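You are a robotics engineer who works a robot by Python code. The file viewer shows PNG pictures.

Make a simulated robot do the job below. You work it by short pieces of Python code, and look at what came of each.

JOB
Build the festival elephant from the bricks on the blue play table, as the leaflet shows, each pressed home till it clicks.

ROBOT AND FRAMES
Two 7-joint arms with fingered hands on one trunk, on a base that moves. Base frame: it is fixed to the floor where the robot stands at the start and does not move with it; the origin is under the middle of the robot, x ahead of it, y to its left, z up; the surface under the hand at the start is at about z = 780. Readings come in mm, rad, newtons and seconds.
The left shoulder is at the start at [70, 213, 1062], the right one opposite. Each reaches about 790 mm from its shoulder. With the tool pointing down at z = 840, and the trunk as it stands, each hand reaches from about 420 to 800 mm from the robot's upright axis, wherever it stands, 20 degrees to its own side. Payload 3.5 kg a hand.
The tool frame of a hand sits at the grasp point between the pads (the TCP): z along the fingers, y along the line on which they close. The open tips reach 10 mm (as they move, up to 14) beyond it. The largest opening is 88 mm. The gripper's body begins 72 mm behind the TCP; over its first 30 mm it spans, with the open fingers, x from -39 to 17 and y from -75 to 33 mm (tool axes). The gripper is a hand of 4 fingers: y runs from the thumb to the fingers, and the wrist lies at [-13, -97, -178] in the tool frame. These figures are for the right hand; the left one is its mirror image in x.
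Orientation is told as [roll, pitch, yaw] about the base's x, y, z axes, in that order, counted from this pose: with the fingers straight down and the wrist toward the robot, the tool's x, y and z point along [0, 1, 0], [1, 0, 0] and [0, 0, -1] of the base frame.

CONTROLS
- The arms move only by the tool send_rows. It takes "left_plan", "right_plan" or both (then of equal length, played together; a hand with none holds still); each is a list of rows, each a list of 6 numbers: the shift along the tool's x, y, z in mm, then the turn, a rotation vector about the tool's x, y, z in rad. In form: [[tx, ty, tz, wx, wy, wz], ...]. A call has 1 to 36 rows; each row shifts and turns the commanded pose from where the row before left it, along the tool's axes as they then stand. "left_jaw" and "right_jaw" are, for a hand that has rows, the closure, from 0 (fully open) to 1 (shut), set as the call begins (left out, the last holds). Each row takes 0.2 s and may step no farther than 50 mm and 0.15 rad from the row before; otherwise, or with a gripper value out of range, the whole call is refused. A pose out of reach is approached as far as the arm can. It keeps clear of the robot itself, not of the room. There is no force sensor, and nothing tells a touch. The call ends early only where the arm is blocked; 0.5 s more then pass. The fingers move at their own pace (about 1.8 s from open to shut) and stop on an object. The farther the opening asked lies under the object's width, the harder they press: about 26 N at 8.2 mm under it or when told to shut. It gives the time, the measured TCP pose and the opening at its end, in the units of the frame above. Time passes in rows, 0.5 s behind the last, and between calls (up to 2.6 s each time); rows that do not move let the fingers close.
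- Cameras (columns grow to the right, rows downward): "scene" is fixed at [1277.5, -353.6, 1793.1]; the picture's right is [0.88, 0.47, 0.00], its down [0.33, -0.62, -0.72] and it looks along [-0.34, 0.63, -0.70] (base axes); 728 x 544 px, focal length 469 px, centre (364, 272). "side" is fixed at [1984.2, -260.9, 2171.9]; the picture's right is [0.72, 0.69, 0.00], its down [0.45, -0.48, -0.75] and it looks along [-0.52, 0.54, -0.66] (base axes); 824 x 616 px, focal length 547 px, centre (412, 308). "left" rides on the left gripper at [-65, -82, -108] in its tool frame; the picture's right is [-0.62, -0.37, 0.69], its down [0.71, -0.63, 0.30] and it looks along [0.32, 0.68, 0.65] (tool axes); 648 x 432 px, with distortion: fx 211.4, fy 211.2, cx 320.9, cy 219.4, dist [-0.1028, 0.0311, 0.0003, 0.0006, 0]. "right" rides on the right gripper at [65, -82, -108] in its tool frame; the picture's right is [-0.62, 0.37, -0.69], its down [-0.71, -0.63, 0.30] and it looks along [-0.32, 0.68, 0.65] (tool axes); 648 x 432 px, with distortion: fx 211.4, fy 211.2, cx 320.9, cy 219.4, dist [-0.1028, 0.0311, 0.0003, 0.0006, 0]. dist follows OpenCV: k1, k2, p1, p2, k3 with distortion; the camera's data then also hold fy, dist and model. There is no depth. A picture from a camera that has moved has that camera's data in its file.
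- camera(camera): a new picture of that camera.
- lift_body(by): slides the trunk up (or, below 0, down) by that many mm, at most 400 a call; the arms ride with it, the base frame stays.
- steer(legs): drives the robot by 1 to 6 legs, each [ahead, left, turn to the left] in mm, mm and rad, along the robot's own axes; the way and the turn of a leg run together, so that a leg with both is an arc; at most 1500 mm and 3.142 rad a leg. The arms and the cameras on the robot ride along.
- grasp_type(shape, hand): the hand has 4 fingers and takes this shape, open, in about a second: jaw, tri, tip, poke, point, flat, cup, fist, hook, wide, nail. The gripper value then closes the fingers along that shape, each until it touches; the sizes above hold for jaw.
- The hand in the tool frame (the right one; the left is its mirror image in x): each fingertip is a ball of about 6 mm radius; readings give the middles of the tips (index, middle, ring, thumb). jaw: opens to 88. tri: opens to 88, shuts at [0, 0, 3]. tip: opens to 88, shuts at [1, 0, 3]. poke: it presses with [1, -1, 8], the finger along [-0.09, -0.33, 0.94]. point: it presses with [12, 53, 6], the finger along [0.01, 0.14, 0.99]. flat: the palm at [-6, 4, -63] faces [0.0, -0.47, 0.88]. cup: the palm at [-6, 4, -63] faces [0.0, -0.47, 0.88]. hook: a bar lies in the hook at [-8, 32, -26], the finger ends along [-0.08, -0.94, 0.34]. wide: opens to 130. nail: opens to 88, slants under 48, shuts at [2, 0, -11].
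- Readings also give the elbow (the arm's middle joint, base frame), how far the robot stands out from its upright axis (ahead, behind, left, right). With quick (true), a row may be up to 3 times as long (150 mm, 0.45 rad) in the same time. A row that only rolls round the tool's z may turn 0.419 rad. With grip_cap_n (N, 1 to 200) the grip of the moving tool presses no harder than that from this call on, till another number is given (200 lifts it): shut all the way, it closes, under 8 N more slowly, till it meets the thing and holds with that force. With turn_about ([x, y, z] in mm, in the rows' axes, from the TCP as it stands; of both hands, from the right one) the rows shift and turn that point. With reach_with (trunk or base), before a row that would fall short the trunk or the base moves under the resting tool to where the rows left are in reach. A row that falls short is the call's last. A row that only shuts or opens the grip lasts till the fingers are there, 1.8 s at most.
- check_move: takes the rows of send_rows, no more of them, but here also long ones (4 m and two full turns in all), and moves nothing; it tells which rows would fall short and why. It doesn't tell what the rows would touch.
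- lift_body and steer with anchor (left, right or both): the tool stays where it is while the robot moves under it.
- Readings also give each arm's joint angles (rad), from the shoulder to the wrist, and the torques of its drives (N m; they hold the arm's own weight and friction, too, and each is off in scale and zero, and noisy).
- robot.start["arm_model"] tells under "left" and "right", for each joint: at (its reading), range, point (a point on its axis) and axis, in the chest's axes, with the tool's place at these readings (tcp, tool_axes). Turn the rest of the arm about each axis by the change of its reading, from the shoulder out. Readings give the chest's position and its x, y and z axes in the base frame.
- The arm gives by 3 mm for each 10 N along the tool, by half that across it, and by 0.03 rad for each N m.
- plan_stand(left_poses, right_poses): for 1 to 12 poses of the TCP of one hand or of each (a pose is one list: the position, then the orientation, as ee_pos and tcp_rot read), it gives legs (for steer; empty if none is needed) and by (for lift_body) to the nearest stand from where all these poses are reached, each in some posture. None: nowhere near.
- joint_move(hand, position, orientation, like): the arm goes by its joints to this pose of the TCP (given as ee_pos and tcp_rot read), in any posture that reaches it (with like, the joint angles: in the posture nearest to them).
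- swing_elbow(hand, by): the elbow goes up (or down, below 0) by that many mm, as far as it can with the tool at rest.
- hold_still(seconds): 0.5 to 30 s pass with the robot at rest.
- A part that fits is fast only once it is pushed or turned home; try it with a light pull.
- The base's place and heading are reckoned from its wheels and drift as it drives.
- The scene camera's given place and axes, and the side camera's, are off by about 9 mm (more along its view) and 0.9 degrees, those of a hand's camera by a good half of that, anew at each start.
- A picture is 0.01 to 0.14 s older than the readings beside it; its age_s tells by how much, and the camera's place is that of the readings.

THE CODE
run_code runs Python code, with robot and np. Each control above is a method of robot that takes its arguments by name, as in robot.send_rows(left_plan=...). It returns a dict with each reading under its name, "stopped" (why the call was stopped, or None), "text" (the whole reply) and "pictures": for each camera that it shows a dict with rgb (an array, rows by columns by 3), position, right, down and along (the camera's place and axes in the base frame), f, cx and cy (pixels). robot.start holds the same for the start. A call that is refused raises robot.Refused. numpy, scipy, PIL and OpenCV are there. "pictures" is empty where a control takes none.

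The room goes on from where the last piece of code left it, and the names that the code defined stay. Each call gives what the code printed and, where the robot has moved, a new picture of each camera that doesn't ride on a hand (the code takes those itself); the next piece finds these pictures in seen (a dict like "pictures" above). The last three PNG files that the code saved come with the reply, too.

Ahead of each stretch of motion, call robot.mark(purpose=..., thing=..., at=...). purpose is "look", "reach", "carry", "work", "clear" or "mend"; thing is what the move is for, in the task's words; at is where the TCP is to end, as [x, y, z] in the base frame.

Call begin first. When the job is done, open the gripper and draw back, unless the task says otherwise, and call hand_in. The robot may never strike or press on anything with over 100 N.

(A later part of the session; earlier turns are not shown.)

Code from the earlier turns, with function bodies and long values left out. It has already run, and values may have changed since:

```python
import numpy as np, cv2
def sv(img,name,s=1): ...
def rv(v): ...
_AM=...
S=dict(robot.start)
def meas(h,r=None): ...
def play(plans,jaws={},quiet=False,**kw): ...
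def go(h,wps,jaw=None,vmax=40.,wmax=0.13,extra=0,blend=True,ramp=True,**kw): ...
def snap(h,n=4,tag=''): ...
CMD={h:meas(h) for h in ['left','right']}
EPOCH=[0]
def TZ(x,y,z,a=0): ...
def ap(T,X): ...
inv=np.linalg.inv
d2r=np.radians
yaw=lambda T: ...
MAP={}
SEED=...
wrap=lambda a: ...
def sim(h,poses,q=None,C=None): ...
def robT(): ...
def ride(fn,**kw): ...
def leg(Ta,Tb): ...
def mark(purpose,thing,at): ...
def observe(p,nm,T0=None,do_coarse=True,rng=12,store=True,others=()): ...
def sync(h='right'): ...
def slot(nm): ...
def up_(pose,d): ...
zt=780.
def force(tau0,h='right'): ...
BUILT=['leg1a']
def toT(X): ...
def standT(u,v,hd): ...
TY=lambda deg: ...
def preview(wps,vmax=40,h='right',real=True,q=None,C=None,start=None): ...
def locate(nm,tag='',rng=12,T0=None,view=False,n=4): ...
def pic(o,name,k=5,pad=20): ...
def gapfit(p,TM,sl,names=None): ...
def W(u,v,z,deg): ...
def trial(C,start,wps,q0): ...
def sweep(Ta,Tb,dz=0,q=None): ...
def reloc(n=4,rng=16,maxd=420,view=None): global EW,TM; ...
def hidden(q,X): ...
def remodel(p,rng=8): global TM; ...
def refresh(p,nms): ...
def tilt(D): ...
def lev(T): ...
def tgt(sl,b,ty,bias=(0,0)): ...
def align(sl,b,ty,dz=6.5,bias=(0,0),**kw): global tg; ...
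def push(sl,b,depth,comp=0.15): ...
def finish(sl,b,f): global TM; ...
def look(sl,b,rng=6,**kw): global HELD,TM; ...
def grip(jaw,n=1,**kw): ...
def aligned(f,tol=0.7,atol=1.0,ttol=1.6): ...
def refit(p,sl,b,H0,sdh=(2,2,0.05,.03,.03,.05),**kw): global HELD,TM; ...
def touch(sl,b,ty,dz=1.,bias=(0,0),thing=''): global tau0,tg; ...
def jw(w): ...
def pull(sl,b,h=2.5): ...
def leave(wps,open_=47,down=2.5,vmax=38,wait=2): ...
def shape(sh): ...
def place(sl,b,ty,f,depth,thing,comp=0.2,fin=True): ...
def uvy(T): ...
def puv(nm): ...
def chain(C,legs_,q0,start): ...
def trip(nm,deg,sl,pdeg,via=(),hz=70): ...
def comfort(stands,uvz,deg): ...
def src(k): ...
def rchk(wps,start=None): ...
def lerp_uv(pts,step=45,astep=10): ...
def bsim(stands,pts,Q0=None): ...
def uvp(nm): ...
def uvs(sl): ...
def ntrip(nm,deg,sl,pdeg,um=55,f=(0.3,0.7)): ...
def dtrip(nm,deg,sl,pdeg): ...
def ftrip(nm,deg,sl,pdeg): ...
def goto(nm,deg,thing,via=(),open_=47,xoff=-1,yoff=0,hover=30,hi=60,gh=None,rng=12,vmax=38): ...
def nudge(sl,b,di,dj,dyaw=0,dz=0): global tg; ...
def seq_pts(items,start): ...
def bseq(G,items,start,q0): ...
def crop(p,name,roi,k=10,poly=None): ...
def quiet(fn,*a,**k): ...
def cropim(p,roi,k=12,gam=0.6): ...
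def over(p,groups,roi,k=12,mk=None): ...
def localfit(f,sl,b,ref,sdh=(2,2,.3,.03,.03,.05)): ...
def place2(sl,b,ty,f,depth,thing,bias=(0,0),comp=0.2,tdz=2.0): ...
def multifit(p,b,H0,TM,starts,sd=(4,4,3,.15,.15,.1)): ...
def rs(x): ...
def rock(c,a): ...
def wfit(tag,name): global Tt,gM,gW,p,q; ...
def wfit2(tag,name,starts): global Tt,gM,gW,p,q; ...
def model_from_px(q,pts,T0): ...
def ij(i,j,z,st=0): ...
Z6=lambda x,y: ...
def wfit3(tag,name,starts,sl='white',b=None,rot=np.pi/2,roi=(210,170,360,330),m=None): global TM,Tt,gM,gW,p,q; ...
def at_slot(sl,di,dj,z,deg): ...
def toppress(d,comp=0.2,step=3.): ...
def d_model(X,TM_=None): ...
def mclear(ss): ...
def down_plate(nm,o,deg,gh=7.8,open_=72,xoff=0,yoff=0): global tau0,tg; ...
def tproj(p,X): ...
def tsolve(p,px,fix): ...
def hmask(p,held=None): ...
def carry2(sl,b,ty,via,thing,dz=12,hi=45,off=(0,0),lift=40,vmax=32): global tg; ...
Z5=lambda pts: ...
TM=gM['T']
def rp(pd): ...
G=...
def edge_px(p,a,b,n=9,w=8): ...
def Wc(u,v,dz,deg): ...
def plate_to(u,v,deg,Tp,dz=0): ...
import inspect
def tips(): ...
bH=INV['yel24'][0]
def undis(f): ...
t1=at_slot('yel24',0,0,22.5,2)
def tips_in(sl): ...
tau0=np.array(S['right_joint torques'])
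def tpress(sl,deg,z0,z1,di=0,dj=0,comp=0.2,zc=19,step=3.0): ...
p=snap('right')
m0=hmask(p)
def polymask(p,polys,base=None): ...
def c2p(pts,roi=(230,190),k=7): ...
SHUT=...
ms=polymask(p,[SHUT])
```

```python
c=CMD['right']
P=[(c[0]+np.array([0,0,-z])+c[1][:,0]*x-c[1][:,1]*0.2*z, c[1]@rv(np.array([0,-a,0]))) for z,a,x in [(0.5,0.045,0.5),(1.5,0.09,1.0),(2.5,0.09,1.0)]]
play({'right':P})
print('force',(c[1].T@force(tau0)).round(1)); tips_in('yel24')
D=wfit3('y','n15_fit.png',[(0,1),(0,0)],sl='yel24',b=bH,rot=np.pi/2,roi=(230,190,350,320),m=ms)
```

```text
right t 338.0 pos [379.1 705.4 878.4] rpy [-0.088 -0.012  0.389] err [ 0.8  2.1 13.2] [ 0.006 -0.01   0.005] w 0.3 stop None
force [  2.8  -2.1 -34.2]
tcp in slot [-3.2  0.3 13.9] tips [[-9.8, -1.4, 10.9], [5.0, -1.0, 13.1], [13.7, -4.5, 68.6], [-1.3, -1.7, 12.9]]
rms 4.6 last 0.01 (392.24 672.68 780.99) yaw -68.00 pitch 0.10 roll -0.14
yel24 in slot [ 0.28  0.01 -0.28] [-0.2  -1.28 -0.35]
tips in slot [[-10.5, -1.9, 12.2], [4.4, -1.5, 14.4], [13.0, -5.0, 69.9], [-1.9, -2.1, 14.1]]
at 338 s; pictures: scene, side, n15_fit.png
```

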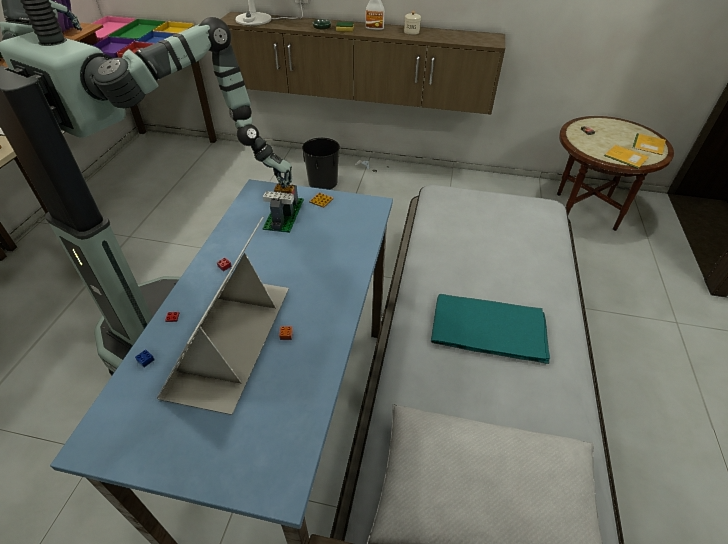

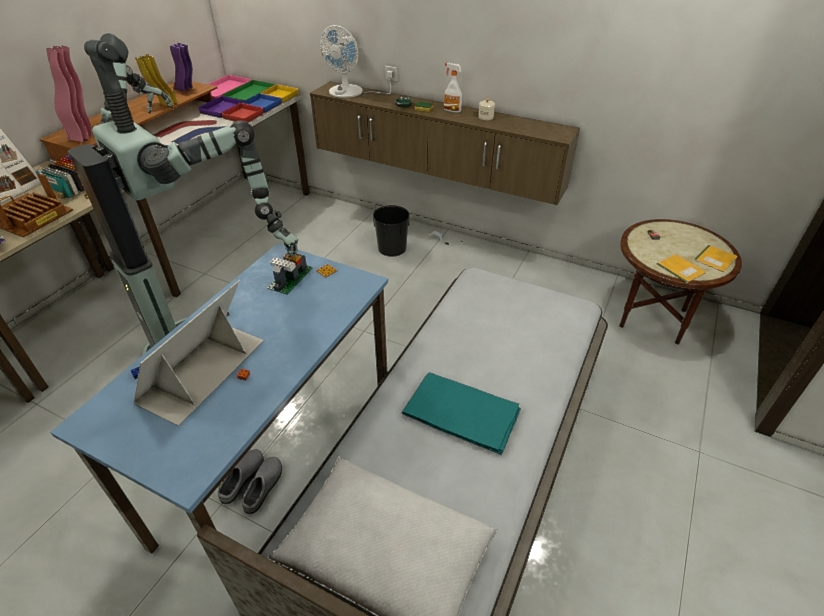

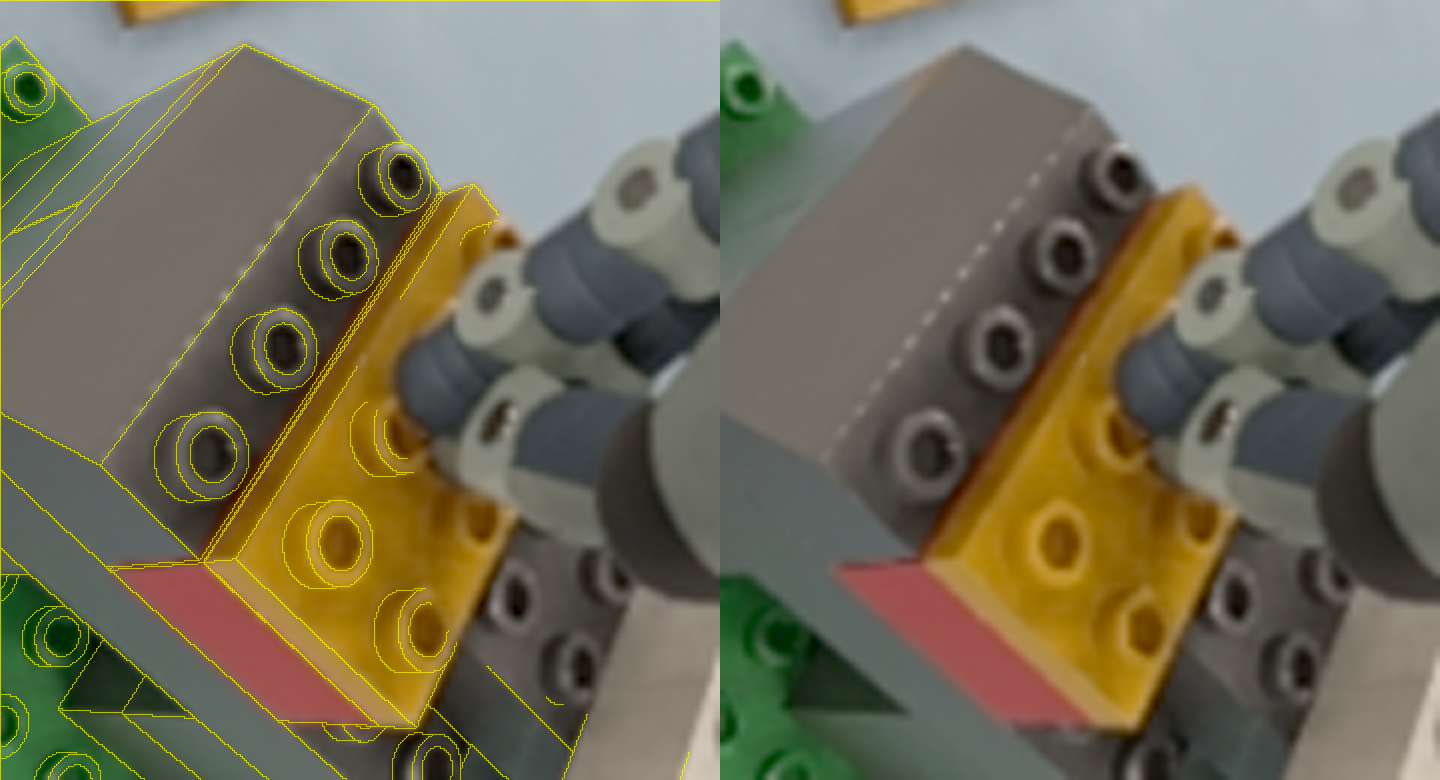

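```python
for f_ in [bsim,ntrip,uvp,uvs,bseq,sweep,standT,robT,leg,ride,preview,sim]:
    try: undis(f_)
    except Exception as e: print(f_,e)
```

```text
_slice None build_tuple [] + call1 r - .min|self 1 call1 call2 ->CL; np .minimum|self Q, m None None build_slice 0 build_tuple [] - m None None build_slice 1 build_tuple [] Q - call2 ->mg; np .minimum|self mg None None build_slice 3 build_tuple [] 1.5 * Q None None build_slice 3 build_tuple [] 0.3 - call2 mg None None build_slice 3 build_tuple store_subscr np .minimum|self MG mg .min|self 1 call1 call2 ->MG; extended_arg jump_backward to L3 end_for np .where|self E 2 compare_op < np .minimum|self np .minimum|self MG DS 120 / call2 CL 10 - 50 / call2 -1 E 1000 / - call3 .reshape|self n, ns call2 ->sc; sc .argmax|self 1 call1 ->b; np .arange|self n call1 ns * b + ->ix; sc .max|self 1 call1 np .c_ E, CL DS MG build_tuple [] ix [] Q ix [] build_tuple return_value

ntrip : uvp nm call1 ->a; uvs sl call1 unpack_sequence ->b, z; max a 1 [] 80 + 640 call2 ->vm; build_list a list_extend 796 list_append deg list_append call6 build_list a list_extend 850 list_append deg list_append call6 um, vm 880 deg, pdeg deg - vm, a 1 [] - * b 1 [] a 1 [] - / + build_tuple build_list b list_extend z 40 + list_append pdeg list_append call6 build_list b list_extend z list_append pdeg list_append call6 build_list return_value

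uvp : toT MAP nm [] None 3 build_slice 3 build_tuple [] call1 None 2 binary_slice return_value

uvs : TM slot sl call1 @ None 3 build_slice 3 build_tuple [] ->X; toT X call1 None 2 binary_slice X 2 [] 15 + build_tuple return_value

bseq : np .tile|self q0 len G call1 1 build_tuple call2 ->Q; build_list ->out; seq_pts items, start call2 get_iter extended_arg for_iter to L6 ->sg; np .zeros|self len G call1 call1 ->sc; np .zeros|self len G call1 4 build_tuple call1 ->inf; 'right' ->h; _rodb build_list (0, 0, 1) list_extend G None None build_slice 2 build_tuple [] call2 ->Rb, G; None None build_slice build_list (0, 1, 3) list_extend build_tuple [] ->o; _AM h [] 'rng' [] ->m; np .zeros|self len G call1 call1 ->E; np .full|self len G call1 999.0 call2 ->CL, CL; .copy|self call0 ->DS, CL; .copy|self call0 ->MG; enumerate lerp_uv sg call1 call1 get_iter extended_arg for_iter to L5 unpack_sequence ->k; ->p; np .einsum|self 'nji,nj->ni' Rb p None 3 binary_slice o - call3 ->Pt; _rodb build_list (0, 0, 1) list_extend d2r p 3 [] call1 G None None build_slice 2 build_tuple [] - call2 R0 @ ->Rt; ikb h Pt Rt Q k 0 compare_op bool(==) pop_jump_if_false to L3 25 jump_forward to L4 6 0.1 call6 unpack_sequence ->Q; ->e; ->pp; ->R; ->pts_; body h pp R pts_ call4 unpack_sequence ->X; ->r; np .maximum|self E e call2 ->E; np .minimum|self DS d_self X r call2 call2 ->DS; np .minimum|self CL d_stand X Rb .transpose|self 0 2 1 call3 @ o None None build_slice None build_tuple [] + call1 r - .min|self 1 call1 call2 ->CL; np .minimum|self Q, m None None build_slice 0 build_tuple [] - m None None build_slice 1 build_tuple [] Q - call2 ->mg; np .minimum|self mg None None build_slice 3 build_tuple [] 1.5 * Q None None build_slice 3 build_tuple [] 0.3 - call2 mg None None build_slice 3 build_tuple store_subscr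 np .minimum|self MG mg .min|self 1 call1 call2 ->MG; extended_arg jump_backward to L2 end_for out .append|self np .where|self E 2 compare_op < np .minimum|self np .minimum|self MG DS 120 / call2 CL 10 - 50 / call2 -1 call3 call1 extended_arg jump_backward to L1 end_for np .array|self out call1 .T return_value

sweep : build_list ->out; leg Ta, Tb call2 ->lg, q; pop_jump_if_not_none to L1 np .array|self S 'right_joint angles' [] call1 jump_forward to L2 q ->q; fkb 'right' q None [] call2 unpack_sequence ->pp, RR; ->pts, _; body 'right' pp, RR pts call4 unpack_sequence ->X, r; np .linspace|self 0 1 7 call3 get_iter extended_arg for_iter to L6 ->t; lg 2 [] t * ->a; abs a call1 1e-06 compare_op bool(<) pop_jump_if_false to L4 np .eye|self 2 call1 t * jump_forward to L5 t np .array|self np .sin|self a call1 np .cos|self a call1 1 - build_list 1 np .cos|self a call1 - np .sin|self a call1 build_list build_list call1 * a / ->Vm, Ta; TZ build_list Vm, lg None 2 binary_slice @ list_extend 0 list_append a list_append call6 call0 @ ->T; toT ap T TZ 3 0 S 'chest position' [] 2 [] dz + call3 @ X 0 [] call2 call1 ->Xw; toT ap T build_list (-10, -105, 0) list_extend build_list (-10, 105, 0) list_extend build_list (0, 0, 0) list_extend build_list call2 call1 ->col; out .append|self round d_stand Xw call1 r - .min|self call0 call1 round col None 2 build_slice 0 build_tuple [] .max|self call0 call1 round np .hypot col 2 None 2 build_slice build_tuple [] 45 1065 build_list - call0 call1 build_tuple call1 extended_arg jump_backward to L3 end_for print 'sweep (leaflet, column u, leg)' out 'legs' np .round|self lg 2 call2 call4 return_const None

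standT : EW TZ build_list xy_ u, v call2 list_extend 0 list_append TH hd + list_append call6 call0 @ return_value

robT : S 'robot x, y, heading' [] unpack_sequence ->x, y; ->a; TZ x, y 0 a call4 return_value

leg : inv Ta call1 Tb @ ->D; yaw D call1 ->th, D; None 2 build_slice 3 build_tuple [] ->d; abs th call1 0.0001 compare_op bool(>) pop_jump_if_false to L1 1 np .tan|self th 2 / call1 / ->c, th; 2 / np .array|self c 1 build_list -1 c build_list build_list call1 * d @ ->d; float d 0 [] call1 float d 1 [] call1 float th call1 build_list return_value

ride : robT call0 ->T0; S 'chest position' [] 2 [] ->z0, fn; () build_map kw dict_merge call1 ->r; upd r call1 LOG .append|self r 'text' [] call1 robT call0 inv T0 call1 @ ->D; 'by' kw contains_op pop_jump_if_false to L1 TZ 0 0 S 'chest position' [] 2 [] z0 - call3 ->D; CMD get_iter for_iter to L3 ->h; relpose CMD h [] D call2 CMD h store_subscr jump_backward to L2 end_for r 'stopped' [] to_bool pop_jump_if_false to L4 print 'STOPPED' r 'stopped' [] call2 r return_value

preview : path start copy to_bool pop_jump_if_true to L1 CMD h [] wps, vmax call3 ->P; sim h, P q, C call4 ->ss; build_list ->w; list zip P, ss call2 call1 None None -2 build_slice [] get_iter for_iter to L4 unpack_sequence ->pose, o; manifold pose, o 'q' [] C ('C',) call3 unpack_sequence ->Q, d; ->ix, zl; len Q call1 to_bool pop_jump_if_true to L3 jump_backward to L2 w .append|self round d .min|self call0 call1 int ix, d .argmin|self call0 [] call1 round zl .min|self call0 call1 build_tuple call1 jump_backward to L2 end_for print 'rows' len P call1 'e %.0f' max <code object <genexpr> at 0x7f8b387ea830, file "code48", line 12> make_function ss get_iter call0 call1 % 'leaf %.0f self %.0f' min <code object <genexpr> at 0x7f8b387ea930, file "code48", line 12>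 make_function ss get_iter call0 call1 min <code object <genexpr> at 0x7f8b387eaa30, file "code48", line 12> make_function ss get_iter call0 call1 build_tuple % 'q' ss -1 [] 'q' [] .round|self 2 call1 'q4max %.2f' max <code object <genexpr> at 0x7f8b387eab30, file "code48", line 12> make_function ss get_iter call0 call1 % 'worst leaf' min w call1 None 2 binary_slice 'lowest arm z' min <code object <genexpr> at 0x7f8b387eac30, file "code48", line 12> make_function w get_iter call0 call1 call11 real to_bool pop_jump_if_false to L5 q pop_jump_if_not_none to L5 C pop_jump_if_not_none to L5 robot .check_move|self torows CMD h [] P None 36 binary_slice call2 ('right_plan',) call1 'text' [] .split|self '\n' call1 0 [] ->t; print t call1 'every row' t contains_op ss 0 [] 'ok' store_subscr ss return_value

sim : q pop_jump_if_not_none to L1 np .array|self S h '_joint angles' + [] call1 jump_forward to L2 q ->q, C; pop_jump_if_not_none to L3 chestT call0 jump_forward to L4 C ->C; inv C call1 ->Ci; build_list ->out; poses get_iter for_iter to L6 unpack_sequence ->p, R; ik h ap Ci, p call2 Ci None 3 build_slice None 3 build_slice build_tuple [] R @ q call4 unpack_sequence ->q, e; fkb h, q None [] call2 unpack_sequence ->pp, RR; ->pts, _; body h, pp RR, pts call4 unpack_sequence ->X, r; ap C, X 0 [] call2 ->Xw; out .append|self dict q, e Xw, r d_stand toT Xw call1 call1 r - .min|self call0 d_self X, r call2 0 [] ('q', 'e', 'X', 'r', 'leaf', 'self') call6 call1 jump_backward to L5 end_for out return_value
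at 338 s; pictures: none, as the robot has not moved
```

```python
undis(bsim); undis(lerp_uv)
print(np.round(_AM['right']['rng'],2).tolist())
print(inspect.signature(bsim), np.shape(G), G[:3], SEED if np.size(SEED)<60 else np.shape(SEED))
print(S['right_joint angles'], S['chest position'], toT(robT()[:3,3]), np.degrees(yaw(robT())-TY(0)))
```

```text
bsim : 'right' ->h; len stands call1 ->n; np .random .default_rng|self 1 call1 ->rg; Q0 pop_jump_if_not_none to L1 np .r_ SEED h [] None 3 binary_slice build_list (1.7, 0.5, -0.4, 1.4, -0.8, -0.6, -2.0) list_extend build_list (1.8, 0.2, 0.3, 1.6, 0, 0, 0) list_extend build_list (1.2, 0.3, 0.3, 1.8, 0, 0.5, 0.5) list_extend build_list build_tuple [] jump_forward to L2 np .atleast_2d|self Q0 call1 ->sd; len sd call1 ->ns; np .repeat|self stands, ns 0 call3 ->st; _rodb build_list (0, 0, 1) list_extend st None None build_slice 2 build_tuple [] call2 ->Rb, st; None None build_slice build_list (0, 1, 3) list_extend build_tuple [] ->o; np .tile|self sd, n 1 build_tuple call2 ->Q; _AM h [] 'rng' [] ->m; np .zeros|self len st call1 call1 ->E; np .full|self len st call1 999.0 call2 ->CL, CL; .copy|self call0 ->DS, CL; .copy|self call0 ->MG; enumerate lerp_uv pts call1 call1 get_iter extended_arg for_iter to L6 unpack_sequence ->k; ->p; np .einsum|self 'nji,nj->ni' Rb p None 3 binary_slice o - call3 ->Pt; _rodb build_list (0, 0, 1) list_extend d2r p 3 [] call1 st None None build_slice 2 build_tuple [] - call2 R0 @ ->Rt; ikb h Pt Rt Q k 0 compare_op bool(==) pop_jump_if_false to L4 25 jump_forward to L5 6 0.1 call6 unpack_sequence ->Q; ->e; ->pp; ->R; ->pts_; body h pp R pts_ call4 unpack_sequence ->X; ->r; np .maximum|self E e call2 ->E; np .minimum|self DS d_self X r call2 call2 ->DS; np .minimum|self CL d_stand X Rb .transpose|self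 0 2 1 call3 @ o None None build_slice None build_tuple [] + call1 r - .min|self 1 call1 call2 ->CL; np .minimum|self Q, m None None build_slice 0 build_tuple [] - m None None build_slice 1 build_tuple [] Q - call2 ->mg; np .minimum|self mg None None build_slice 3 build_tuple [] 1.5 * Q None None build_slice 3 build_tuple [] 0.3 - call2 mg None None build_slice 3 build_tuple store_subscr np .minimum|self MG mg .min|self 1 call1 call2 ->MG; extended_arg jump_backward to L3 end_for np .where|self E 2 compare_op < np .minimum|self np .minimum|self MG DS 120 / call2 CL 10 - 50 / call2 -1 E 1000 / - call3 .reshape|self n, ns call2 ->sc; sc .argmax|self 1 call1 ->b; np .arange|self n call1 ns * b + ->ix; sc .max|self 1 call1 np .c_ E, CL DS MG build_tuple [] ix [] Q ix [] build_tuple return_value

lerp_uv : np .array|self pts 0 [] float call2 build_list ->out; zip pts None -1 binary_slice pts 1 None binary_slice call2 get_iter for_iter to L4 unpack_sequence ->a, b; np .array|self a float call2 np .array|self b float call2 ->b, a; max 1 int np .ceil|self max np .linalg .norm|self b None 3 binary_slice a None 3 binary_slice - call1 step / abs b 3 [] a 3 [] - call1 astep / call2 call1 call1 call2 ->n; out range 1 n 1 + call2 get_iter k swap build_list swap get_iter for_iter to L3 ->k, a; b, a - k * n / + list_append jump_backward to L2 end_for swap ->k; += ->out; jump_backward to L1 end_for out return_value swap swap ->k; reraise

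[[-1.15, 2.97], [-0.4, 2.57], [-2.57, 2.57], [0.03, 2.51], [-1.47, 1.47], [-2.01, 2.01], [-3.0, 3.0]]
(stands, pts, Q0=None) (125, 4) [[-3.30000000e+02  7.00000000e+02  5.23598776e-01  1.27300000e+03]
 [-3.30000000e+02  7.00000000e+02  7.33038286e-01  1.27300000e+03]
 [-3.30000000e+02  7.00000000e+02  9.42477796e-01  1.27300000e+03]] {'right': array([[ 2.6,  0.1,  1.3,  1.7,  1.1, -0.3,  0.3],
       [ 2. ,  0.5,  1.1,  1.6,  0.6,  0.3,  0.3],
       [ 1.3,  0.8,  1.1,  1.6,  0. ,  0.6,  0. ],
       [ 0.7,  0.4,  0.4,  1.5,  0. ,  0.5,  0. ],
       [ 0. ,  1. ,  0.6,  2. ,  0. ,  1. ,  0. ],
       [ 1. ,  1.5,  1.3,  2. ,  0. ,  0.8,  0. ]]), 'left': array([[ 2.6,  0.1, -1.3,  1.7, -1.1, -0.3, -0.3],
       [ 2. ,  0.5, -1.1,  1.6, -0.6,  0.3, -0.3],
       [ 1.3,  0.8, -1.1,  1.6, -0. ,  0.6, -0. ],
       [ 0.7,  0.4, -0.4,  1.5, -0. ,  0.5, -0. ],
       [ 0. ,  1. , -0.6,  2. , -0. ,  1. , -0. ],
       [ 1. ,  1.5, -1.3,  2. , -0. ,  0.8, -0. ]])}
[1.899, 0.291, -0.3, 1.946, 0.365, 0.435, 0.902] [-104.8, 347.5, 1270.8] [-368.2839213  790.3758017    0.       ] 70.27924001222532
at 338 s; pictures: none, as the robot has not moved
```

```python
BUILT.append('yel24'); TM=TZ(*TM[:2,3],zt,yaw(TM))
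print(uvp('redpl'), uvs('redpl'), np.degrees(yaw(MAP['redpl'])-TY(0)), np.degrees(yaw(TM)-TY(0)))
G=np.array([(u,v,d2r(h),1273) for u in range(-510,-270,40) for v in range(560,1010,50) for h in range(-10,81,10)],float)
G=G[np.hypot(G[:,0]-45,G[:,1]-1065)>330]
q0=np.array(S['right_joint angles'])
b_,z_=uvs('redpl')
for pk,pl_ in [(16,2),(16,92),(16,-88)]:
    pts=[(49,416,840,pk),(49,416,788,pk),(12,406,788,pk),(20,430,840,pk),(40,690,900,(pk+pl_)/2),(*b_,z_+30,pl_),(*b_,z_-8,pl_)]
    sc,inf,Q=bsim(G,pts)
    o_=np.argsort(-sc)[:6]
    print(pk,pl_)
    for i in o_: print('  ',G[i,:2],round(np.degrees(G[i,2])),sc[i].round(2),inf[i].round(1),Q[i].round(2))
```

```text
[ 48.94372622 415.97250865] (array([205.51325903, 906.88895345]), np.float64(896.1)) 15.845065884575234 -87.21797213284265
16 2
   [-470.  760.] 30 0.47 [ 0.2 33.7 72.   0.5] [ 1.44  0.24  1.11  0.84  0.85  0.37 -0.43]
   [-510.  860.] 30 0.47 [1.000e-01 3.370e+01 1.024e+02 6.000e-01] [ 1.45  0.54  1.14  1.    0.74  0.38 -0.6 ]
   [-390.  960.] 10 0.47 [ 0.  33.7 67.4  0.5] [ 1.79  0.15  0.48  1.5   0.49  0.37 -0.05]
   [-470.  910.] 20 0.47 [ 0.  33.7 93.4  0.5] [ 1.52  0.44  1.    1.15  0.71  0.38 -0.51]
   [-510.  760.] 40 0.47 [  0.   33.7 101.1   0.5] [ 1.38  0.54  1.28  0.88  0.84  0.44 -0.58]
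   [-470.  910.] 30 0.47 [  0.   33.7 128.2   0.5] [ 1.3   0.83  1.44  1.35  0.81  0.63 -0.72]
16 92
   [-390.  860.] 20 0.47 [  0.   33.7 100.6   0.5] [ 1.45  0.52  1.11  1.04  0.49 -0.52 -2.04]
   [-310.  960.] 10 0.47 [1.000e-01 3.370e+01 1.167e+02 5.000e-01] [ 1.37  0.7   1.33  1.4   0.68 -0.33 -2.24]
   [-390.  910.] 20 0.47 [  0.   33.7 113.2   0.6] [ 1.37  0.66  1.32  1.08  0.68 -0.48 -2.26]
   [-390.  960.] 10 0.47 [ 0.  33.7 80.   0.5] [ 1.58  0.25  0.21  0.86 -0.57 -0.7  -1.29]
   [-430.  810.] 30 0.47 [  0.   33.7 106.2   0.5] [ 1.38  0.59  1.25  0.86  0.6  -0.55 -2.13]
   [-430.  910.] 20 0.47 [ 0.1 33.7 98.   0.5] [ 1.42  0.5   1.07  0.77  0.5  -0.74 -2.15]
16 -88
   [-430.  960.] 30 0.29 [ 0.  33.7 55.2  0.3] [ 1.61 -0.02 -0.06  0.93  0.8  -0.84  1.49]
   [-470.  910.] 40 0.28 [ 0.  33.7 69.1  0.3] [ 1.48  0.12 -0.14  0.66  0.84 -1.02  1.42]
   [-470.  860.] 50 0.27 [ 0.  33.7 84.4  0.3] [ 1.51  0.27 -0.03  0.71  0.95 -0.95  1.38]
   [-510.  760.] 70 0.27 [  0.   33.7 103.7   0.3] [ 1.45  0.56 -0.38  0.63  0.24 -1.21  1.94]
   [-430.  910.] 40 0.25 [ 0.  33.7 72.9  0.3] [ 1.63  0.17  0.1   0.97  0.99 -0.74  1.42]
   [-430.  910.] 30 0.23 [ 0.  33.7 41.9  0.2] [ 1.42 -0.12 -0.13  0.53  0.99 -1.08  1.33]
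at 338 s; pictures: none, as the robot has not moved
```

```python
w0=at_slot('yel24',-1,0,22,2); w1=at_slot('yel24',0,-5,50,2); w2=W(85,925,940,8)
ss=preview([w0,w1,w2],vmax=30)
mark('clear','yellow 2x4 plate',w2[0])
go('right',[w0,w1,w2],vmax=30)
p=snap('right')
sv(p['rgb'],'n16.png',2)
D=gapfit(p,TM,'yel24')
```

```text
rows 7 e 7 leaf 302 self 76 q [1.95 0.87 0.4  2.48 1.44 0.83 1.2 ] q4max 2.48 worst leaf (305, 4) lowest arm z 1017
right hand would fall short: row 7 (row 7: joint 4 at its end (1 is at the shoulder); short by 6.0 mm and 0.0 rad; the last pose is in reach with the trunk moved by -650.0 mm; with reach_with the robot looks for a place from which the rows are in reach)
right t 340.4 pos [286.3 623.3 936.6] rpy [-0.004  0.     0.469] err [ 2.   2.5 -3.4] [-0.004 -0.002 -0.006] w 0.3 stop None
gap of yel24: -0.06 mm, tilt 0.11 0.14
at 340 s; pictures: scene, side, n16.png
```

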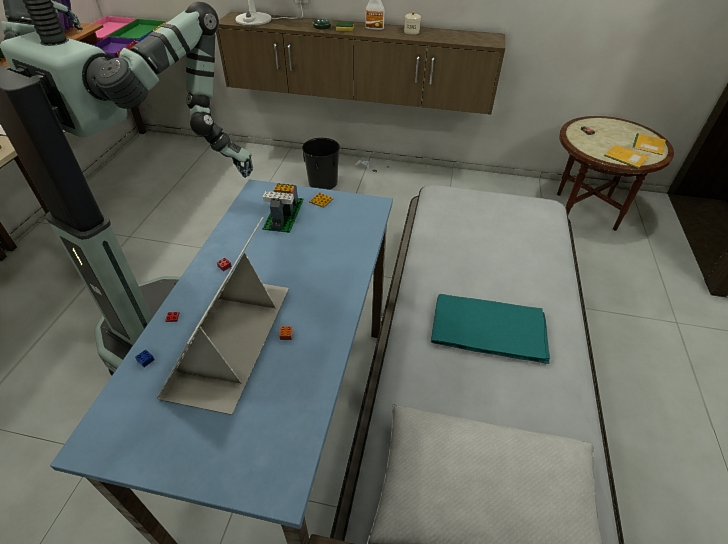

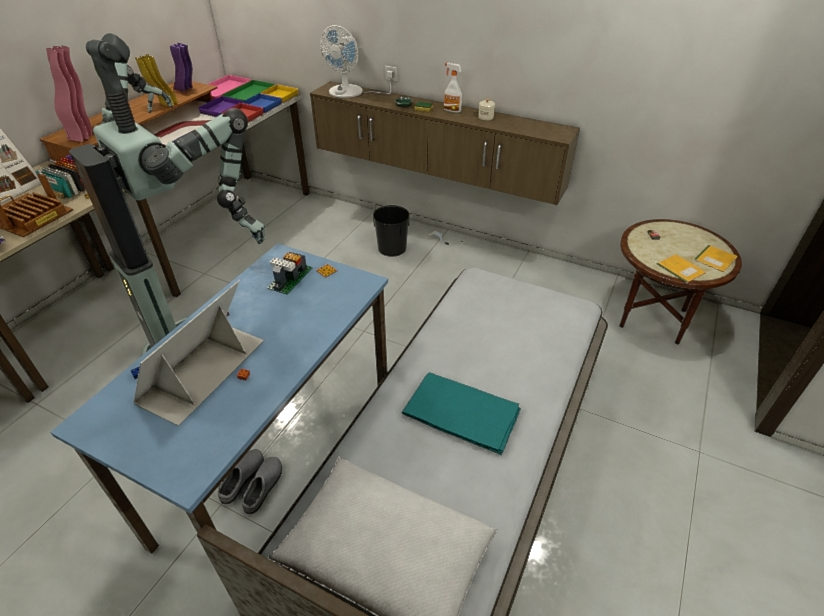

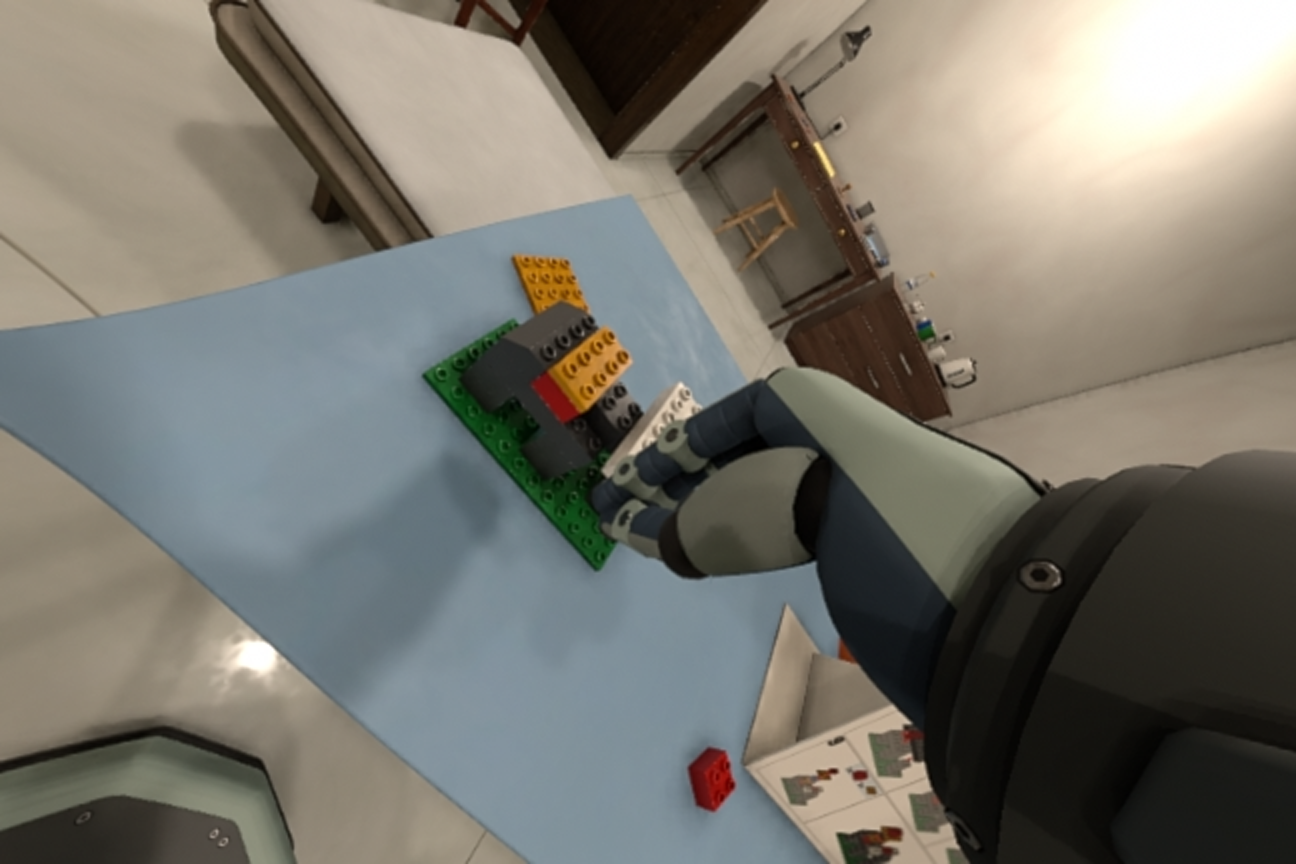

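```python
q0=np.array(S['right_joint angles']); print(q0)
pM,RM=meas('right')
def after(u,v,hd):
    Dm=standT(u,v,d2r(hd))@inv(robT())
    X=toT(ap(Dm,pM)); return (*X, np.degrees(wrap(yaw(Dm)+np.arctan2(RM[1,1],RM[0,1])-TY(0))))
for st_ in [(-440,840,30),(-430,810,30),(-450,800,35),(-430,780,35),(-420,760,40),(-440,760,45),(-460,860,30),(-400,720,45)]:
    a=after(*st_)
    out=[]
    for pl_ in (2,92):
        pts=[a,(30,470,860,14),(49,416,820,16),(49,416,788,16),(12,406,788,16),(20,430,840,16),(40,690,900,(16+pl_)/2),(*b_,z_+30,pl_),(*b_,z_-8,pl_)]
        sc,inf,Q=bsim(np.array([[st_[0],st_[1],d2r(st_[2]),1273.]]),pts,q0)
        out.append((sc[0].round(2),inf[0].round(2).tolist()))
    print(st_,np.round(a),out)
    sweep(robT(),standT(st_[0],st_[1],d2r(st_[2])))
```

```text
[ 2.004  0.127 -0.18   2.519  0.607  0.836  1.314]
(-440, 840, 30) [ -4. 649. 937. -33.] [(np.float64(-1.18), [178.35, 33.69, 118.52, 0.1]), (np.float64(-1.02), [17.38, 33.69, 109.96, 0.1])]
sweep (leaflet, column u, leg) [(299, -273, 496), (249, -293, 506), (203, -313, 514), (168, -334, 521), (150, -355, 527), (153, -376, 531), (167, -396, 535)] legs [-7.94 88.71 -0.7 ]
(-430, 810, 30) [  6. 619. 937. -33.] [(np.float64(-1.02), [17.38, 33.69, 84.24, 0.1]), (np.float64(-1.02), [17.38, 33.69, 105.97, 0.1])]
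sweep (leaflet, column u, leg) [(299, -273, 496), (244, -290, 505), (193, -308, 514), (153, -327, 521), (134, -346, 528), (137, -366, 534), (156, -386, 539)] legs [-24.91  61.24  -0.7 ]
(-450, 800, 35) [  1. 648. 937. -28.] [(np.float64(-1.18), [180.86, 33.69, 118.48, 0.1]), (np.float64(-1.02), [17.38, 33.69, 113.25, 0.1])]
sweep (leaflet, column u, leg) [(299, -273, 496), (250, -292, 509), (205, -312, 521), (169, -333, 532), (150, -354, 543), (151, -376, 553), (162, -398, 561)] legs [-42.51  71.95  -0.62]
(-430, 780, 35) [ 21. 628. 937. -28.] [(np.float64(-1.02), [17.38, 33.69, 91.4, 0.1]), (np.float64(-1.02), [17.38, 33.69, 114.28, 0.1])]
sweep (leaflet, column u, leg) [(299, -273, 496), (246, -288, 507), (197, -304, 517), (157, -321, 527), (132, -339, 536), (131, -358, 545), (143, -378, 554)] legs [-46.33  43.47  -0.62]
(-420, 760, 40) [ 43. 648. 937. -23.] [(np.float64(-1.02), [17.38, 33.69, 98.86, 0.1]), (np.float64(-1.02), [17.38, 33.69, 126.81, 0.1])]
sweep (leaflet, column u, leg) [(299, -273, 496), (250, -285, 506), (204, -298, 516), (164, -312, 526), (134, -327, 536), (123, -343, 546), (126, -360, 556)] legs [-55.03  25.39  -0.53]
(-440, 760, 45) [ 31. 689. 937. -18.] [(np.float64(-1.02), [17.38, 33.69, 109.75, 0.1]), (np.float64(-1.02), [17.38, 33.69, 125.12, 0.1])]
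sweep (leaflet, column u, leg) [(299, -273, 496), (258, -287, 509), (220, -303, 522), (187, -319, 535), (161, -336, 548), (146, -354, 561), (146, -373, 573)] legs [-64.47  44.7   -0.44]
(-460, 860, 30) [-24. 669. 937. -33.] [(np.float64(-1.33), [327.82, 33.69, 131.87, 0.1]), (np.float64(-1.02), [17.38, 33.69, 108.3, 0.1])]
sweep (leaflet, column u, leg) [(299, -273, 496), (252, -297, 508), (211, -322, 518), (181, -346, 527), (167, -370, 535), (173, -394, 541), (187, -416, 545)] legs [ -5.35 117.46  -0.7 ]
(-400, 720, 45) [ 71. 649. 937. -18.] [(np.float64(-1.16), [158.91, 33.69, 116.84, 0.1]), (np.float64(-1.02), [19.08, 33.69, 122.68, 0.1])]
sweep (leaflet, column u, leg) [(299, -273, 496), (251, -279, 506), (204, -288, 516), (161, -297, 527), (126, -308, 539), (105, -320, 551), (102, -333, 563)] legs [-76.95 -10.94  -0.44]
at 340 s; pictures: none, as the robot has not moved
```

```python
for st_ in [(-440,840,30),(-430,810,30),(-450,800,35),(-430,780,35),(-420,760,40),(-440,760,45),(-460,860,30),(-470,760,30),(-450,790,25),(-430,860,20)]:
    a=np.array(after(*st_)); n1=np.array((30,470,860,14.)); a=a+(n1-a)*0.25
    out=[]
    for pl_ in (2,92):
        pts=[a,n1,(49,416,820,16),(49,416,788,16),(12,406,788,16),(20,430,840,16),(60,690,900,(16+pl_)/2),(*b_,z_+30,pl_),(*b_,z_-8,pl_)]
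        sc,inf,Q=bsim(np.array([[st_[0],st_[1],d2r(st_[2]),1273.]]),pts,q0)
        out.append((float(sc[0].round(2)),inf[0].round(2).tolist(),Q[0].round(1).tolist()))
    print(st_,out)
```

```text
(-440, 840, 30) [(0.15, [1.27, 33.69, 53.64, 0.15], [1.8, 0.0, 0.0, 1.4, 0.3, 0.2, 0.4]), (0.15, [1.27, 33.69, 87.68, 0.15], [1.5, 0.3, -0.2, 0.6, -1.0, -0.4, -0.7])]
(-430, 810, 30) [(-1.0, [4.33, 33.69, 71.33, 0.15], [1.8, 0.2, 0.4, 1.4, 0.6, 0.3, 0.2]), (-1.0, [4.33, 33.69, 91.69, 0.15], [1.6, 0.3, 0.1, 0.9, -0.6, -0.5, -1.0])]
(-450, 800, 35) [(-1.0, [4.75, 33.69, 75.58, 0.15], [1.8, 0.2, 0.3, 1.4, 0.5, 0.2, 0.3]), (-1.0, [4.75, 33.69, 99.33, 0.15], [1.5, 0.4, 0.0, 0.7, -0.7, -0.5, -0.9])]
(-430, 780, 35) [(-1.18, [184.52, 33.69, 117.96, 0.1], [2.9, 2.5, -0.0, 2.1, 0.3, 1.0, -1.9]), (-1.01, [6.93, 33.69, 109.85, 0.15], [1.6, 0.6, 0.6, 1.0, -0.1, -0.6, -1.5])]
(-420, 760, 40) [(-1.17, [165.32, 33.69, 116.88, 0.1], [2.9, 2.5, -0.1, 2.1, -0.1, 1.1, -2.0]), (-1.02, [20.4, 33.69, 119.54, 0.1], [1.7, 0.7, 0.5, 1.2, -0.1, -0.5, -1.5])]
(-440, 760, 45) [(-1.02, [15.89, 33.69, 16.74, 0.1], [1.8, 0.0, -0.2, 1.5, 0.3, 0.2, 0.7]), (-1.02, [15.89, 33.69, 16.74, 0.1], [1.6, 0.4, -0.5, 0.9, -1.0, -0.2, -0.7])]
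(-460, 860, 30) [(0.17, [0.0, 33.69, 114.2, 0.17], [1.4, 0.7, 1.4, 1.3, 0.9, 0.6, -0.6]), (0.17, [0.0, 33.69, 104.24, 0.17], [1.3, 0.6, 1.3, 0.6, 0.7, -0.7, -2.3])]
(-470, 760, 30) [(0.15, [0.0, 33.69, 52.44, 0.15], [1.6, -0.0, 0.3, 1.0, 0.5, -0.0, 0.2]), (-1.01, [7.68, 33.69, 71.4, -0.07], [1.3, 0.2, 0.7, 0.3, 0.0, -0.9, -1.5])]
(-450, 790, 25) [(0.16, [0.0, 33.69, 47.63, 0.16], [1.7, -0.1, 0.3, 1.1, 0.5, 0.0, 0.2]), (-0.08, [0.18, 33.69, 63.61, -0.08], [1.3, 0.2, 0.6, 0.2, -0.3, -1.0, -1.3])]
(-430, 860, 20) [(0.18, [0.0, 33.69, 52.37, 0.18], [1.8, -0.0, 0.3, 1.3, 0.5, 0.2, 0.2]), (0.18, [0.0, 33.69, 76.11, 0.18], [1.4, 0.2, 0.2, 0.5, -0.7, -0.7, -1.0])]
at 340 s; pictures: none, as the robot has not moved
```

```python
mark('reach','red 2x2 plate',W(49,416,790,16)[0])
r=ride(robot.steer,legs=[leg(robT(),standT(-460,860,d2r(30)))]); EPOCH[0]+=1; sync()
print(r['stopped'], toT(robT()[:3,3]), np.degrees(yaw(robT())-TY(0)), toT(meas('right')[0]), S['right_joint angles'], S['chest position'])
p=snap('right'); sv(p['rgb'],'n17.png',2)
undis(goto); undis(locate); undis(reloc); undis(refresh)
```

```text
None [-460.5618722   858.01742926    0.        ] 29.885715455502282 [-26.14264634 670.90552103 935.5       ] [1.998, 0.126, -0.18, 2.519, 0.609, 0.838, 1.318] [-208.4, 386.9, 1272.8]
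goto : tool MAP nm [] None 2 build_slice 3 build_tuple [] zt gh copy to_bool pop_jump_if_true to L1 GH + near_yaw MAP nm [] TY deg call1 call2 xoff, yoff call5 ->g; list via call1 up_ g, hi call2 up_ g, hover call2 build_list + ->wp; preview wp call1 ->ss; ss 0 [] .get|self 'ok' True call2 to_bool pop_jump_if_true to L2 print 'NOT MOVING' call1 return_const None mark 'reach' thing, g 0 [] call3 go 'right' wp jw open_ call1 vmax ('jaw', 'vmax') call4 ->r; print S 'right_joint angles' [] call1 locate nm, rng ('rng',) call2 return_value

locate : snap 'right' n, tag nm + call3 ->p; observe p, nm T0 True rng False ('rng', 'store') call6 ->o, o; 'G' [] 'T' [] ->T; o 'G' [] ->g; print '  in tool' ps inv tcpT p call1 call1 T @ call1 call2 p, o 'p' store_subscr T, o 'T' store_subscr inv tcpT p call1 call1 T @ o 'tool' store_subscr o return_value

reloc : snap 'right' n 'reloc' call3 ->p; cal p call1 ->q; hmask p call1 ->mk; build_list ->a; build_list ->b; build_list ->os_; MAP get_iter nm swap build_list swap get_iter for_iter to L6 ->nm, nm; GONE contains_op pop_jump_if_true to L2 jump_backward to L1 vis_ok q MAP nm [] INV nm [] 0 [] mk call4 0.7 compare_op bool(>) pop_jump_if_true to L3 jump_backward to L1 np .linalg .norm|self MAP nm [] None 3 build_slice 3 build_tuple [] q 'position' [] - call1 maxd compare_op bool(<) pop_jump_if_true to L4 jump_backward to L1 hidden q MAP nm [] None 3 build_slice 3 build_tuple [] call2 to_bool pop_jump_if_false to L5 jump_backward to L1 nm list_append jump_backward to L1 end_for ->c; ->nm; sorted c q build_tuple <code object <lambda> at 0x7f8b38757230, file "code60", line 7> make_function set_function_attribute closure ('key',) call2 None 5 binary_slice get_iter for_iter to L9 ->nm; observe p, nm rng False ('rng', 'store') call4 ->o, os_; .append|self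 o call1 o 'rms' [] 8.5 compare_op bool(<) pop_jump_if_true to L8 jump_backward to L7 a .append|self MAP nm [] None 2 build_slice 3 build_tuple [] call1 b .append|self o 'G' [] 'T' [] None 2 build_slice 3 build_tuple [] call1 jump_backward to L7 end_for view to_bool pop_jump_if_false to L10 sv showobs os_ 3 call2 view call2 len a call1 2 compare_op bool(<) pop_jump_if_false to L11 print 'too few' c call2 p return_value rigid np .array|self a call1 np .array|self b call1 call2 ->D; print 'shift at the bricks' np .mean|self b 0 call2 np .mean|self a 0 call2 - .round|self 1 call1 'turn %.2f' np .degrees|self yaw D call1 call1 % 'res' ap D np .c_ a np .zeros|self len a call1 call1 build_tuple [] call2 None None build_slice None 2 build_slice build_tuple [] b - .round|self 1 call1 .tolist|self call0 call5 D EW @ ->EW; D TM @ ->TM; MAP get_iter for_iter to L13 ->k, D; MAP k [] @ MAP k store_subscr jump_backward to L12 end_for p return_value swap swap ->nm; reraise

refresh : nms get_iter for_iter to L3 ->nm; observe p, nm False ('store',) call3 ->oo; oo 'rms' [] 9 compare_op bool(<) pop_jump_if_true to L2 jump_backward to L1 oo 'G' [] 'T' [] ->T; TZ build_list T None 2 build_slice 3 build_tuple [] list_extend zt list_append yaw T call1 list_append call6 call0 MAP nm store_subscr jump_backward to L1 end_for return_const None
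at 343 s; pictures: scene, side, n17.png
```

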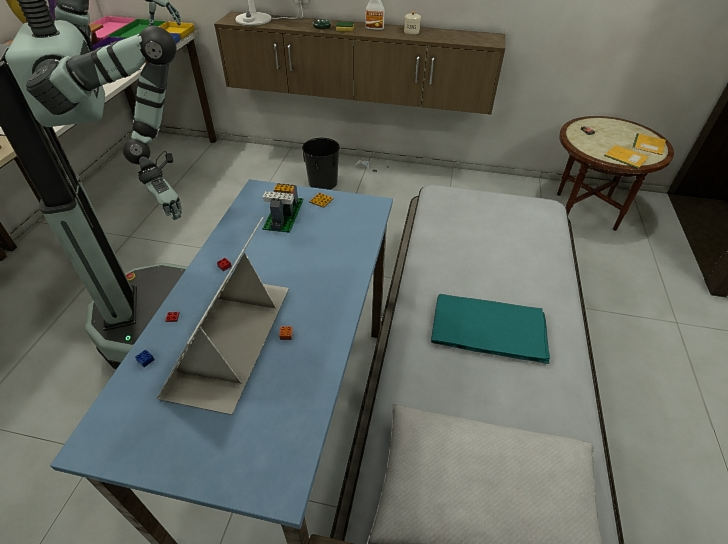

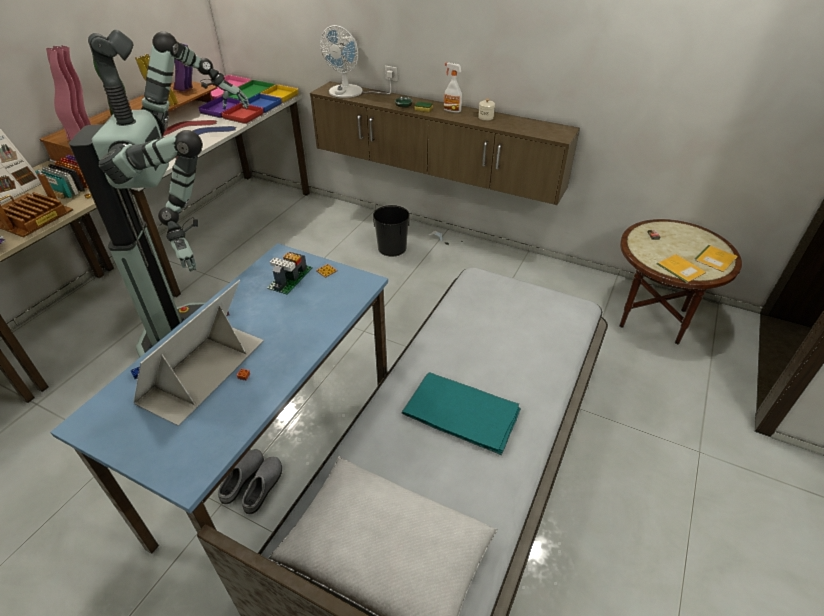

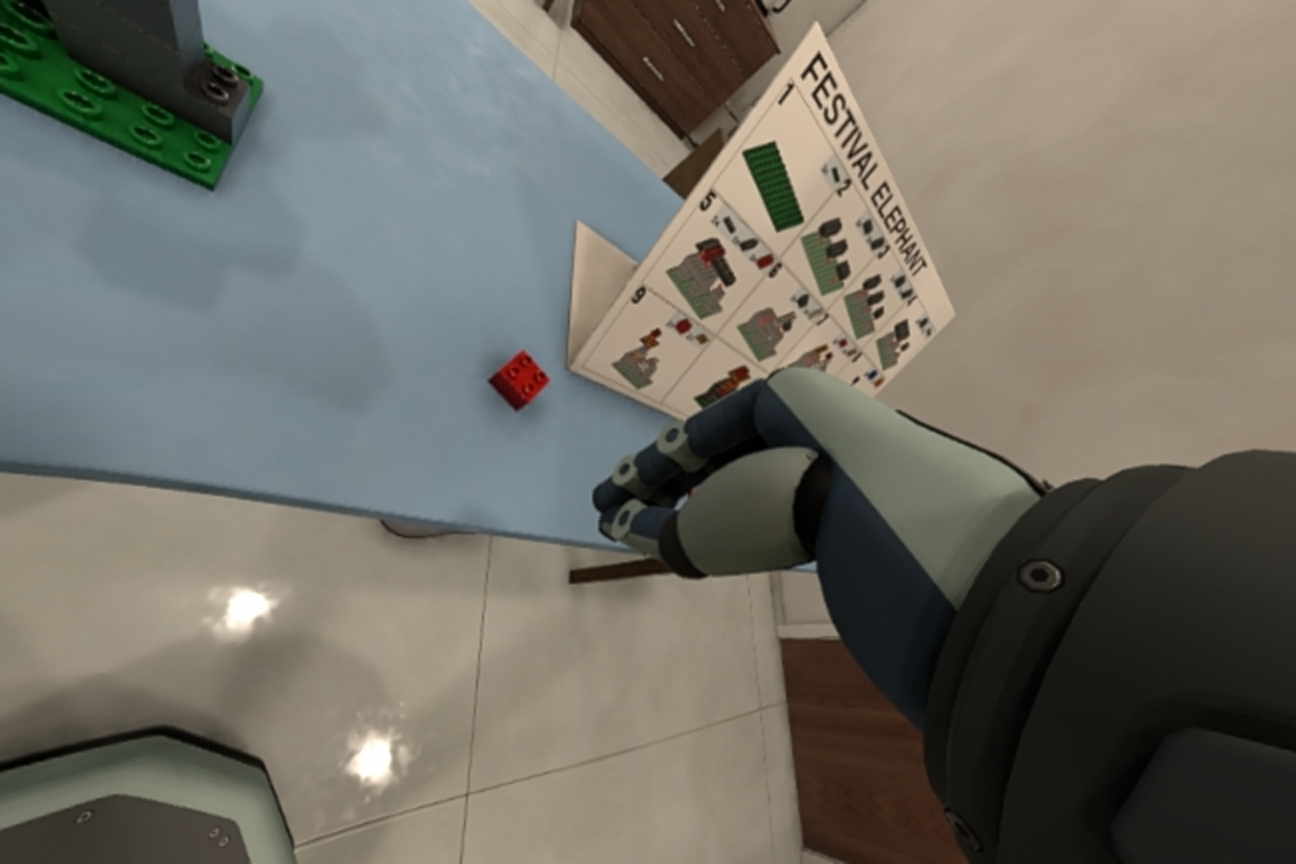

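```python
T_old=TM.copy()
om=remodel(p,rng=10)
print(toT(T_old[:3,3]),toT(TM[:3,3]), np.degrees(yaw(TM)-yaw(T_old)))
print('red22 before',uvp('red22'))
oo=observe(p,'red22',rng=20,store=False); print(oo['rms'], toT(oo['G']['T'][:3,3]), np.degrees(yaw(oo['G']['T'])-TY(0)))
pic(om,'n18_m.png',k=3); pic(oo,'n18_r.png',k=8)
undis(edge_px)
```

```text
model (389.52 665.13 779.63) yaw -68.03 pitch 0.02 roll -0.29 rms 5.2
[203.97950661 938.45171004 780.        ] [198.92447538 932.2125953  780.        ] -0.030198163754119635
red22 before [104.44157613 647.1796194 ]
187 red22 (402.14 358.70 774.04) yaw -13.58 pitch -0.60 roll 0.19 rms 4.3 last 0.04
4.298688171793205 [109.98006975 638.70961456 774.0430916 ] -32.7996695086513
edge_px : p 'rgb' [] .astype|self float call1 ->im, im; (Ellipsis, 2) [] im (Ellipsis, 0) [] - ->bl; np .array|self a float call2 np .array|self b float call2 ->b, a; b, a - np .linalg .norm|self b, a - call1 / ->d; np .array|self d 1 [] unary_negative d 0 [] build_list call1 ->nn; build_list ->out; np .linspace|self 0 1 n call3 get_iter extended_arg for_iter to L4 ->t; a, b a - t * + ->c; np .arange|self w unary_negative w 0.01 + 0.25 call3 ->s, c; s None None build_slice None build_tuple [] nn * + ->pts; np .mean|self (-2, -1, 0, 1, 2) get_iter k swap build_list swap get_iter for_iter to L3 ->k; cv2 .remap|self bl .astype|self np .float32 call1 pts None None build_slice 0 build_tuple [] k, d 0 [] * + .astype|self np .float32 call1 None [] pts None None build_slice 1 build_tuple [] k, d 1 [] * + .astype|self np .float32 call1 None [] cv2 .INTER_LINEAR call4 0 [] list_append jump_backward to L2 end_for swap ->k; 0 call2 ->v; v None 8 binary_slice .mean|self call0 v -8 None binary_slice .mean|self call0 + 2 / ->mid; np .argmin|self np .abs|self v mid - call1 np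 .abs|self s call1 0.05 * + call1 ->k, out; .append|self pts, k [] call1 extended_arg jump_backward to L1 end_for np .array|self out call1 return_value swap swap ->k; reraise
at 343 s; pictures: n18_m.png, n18_r.png
```

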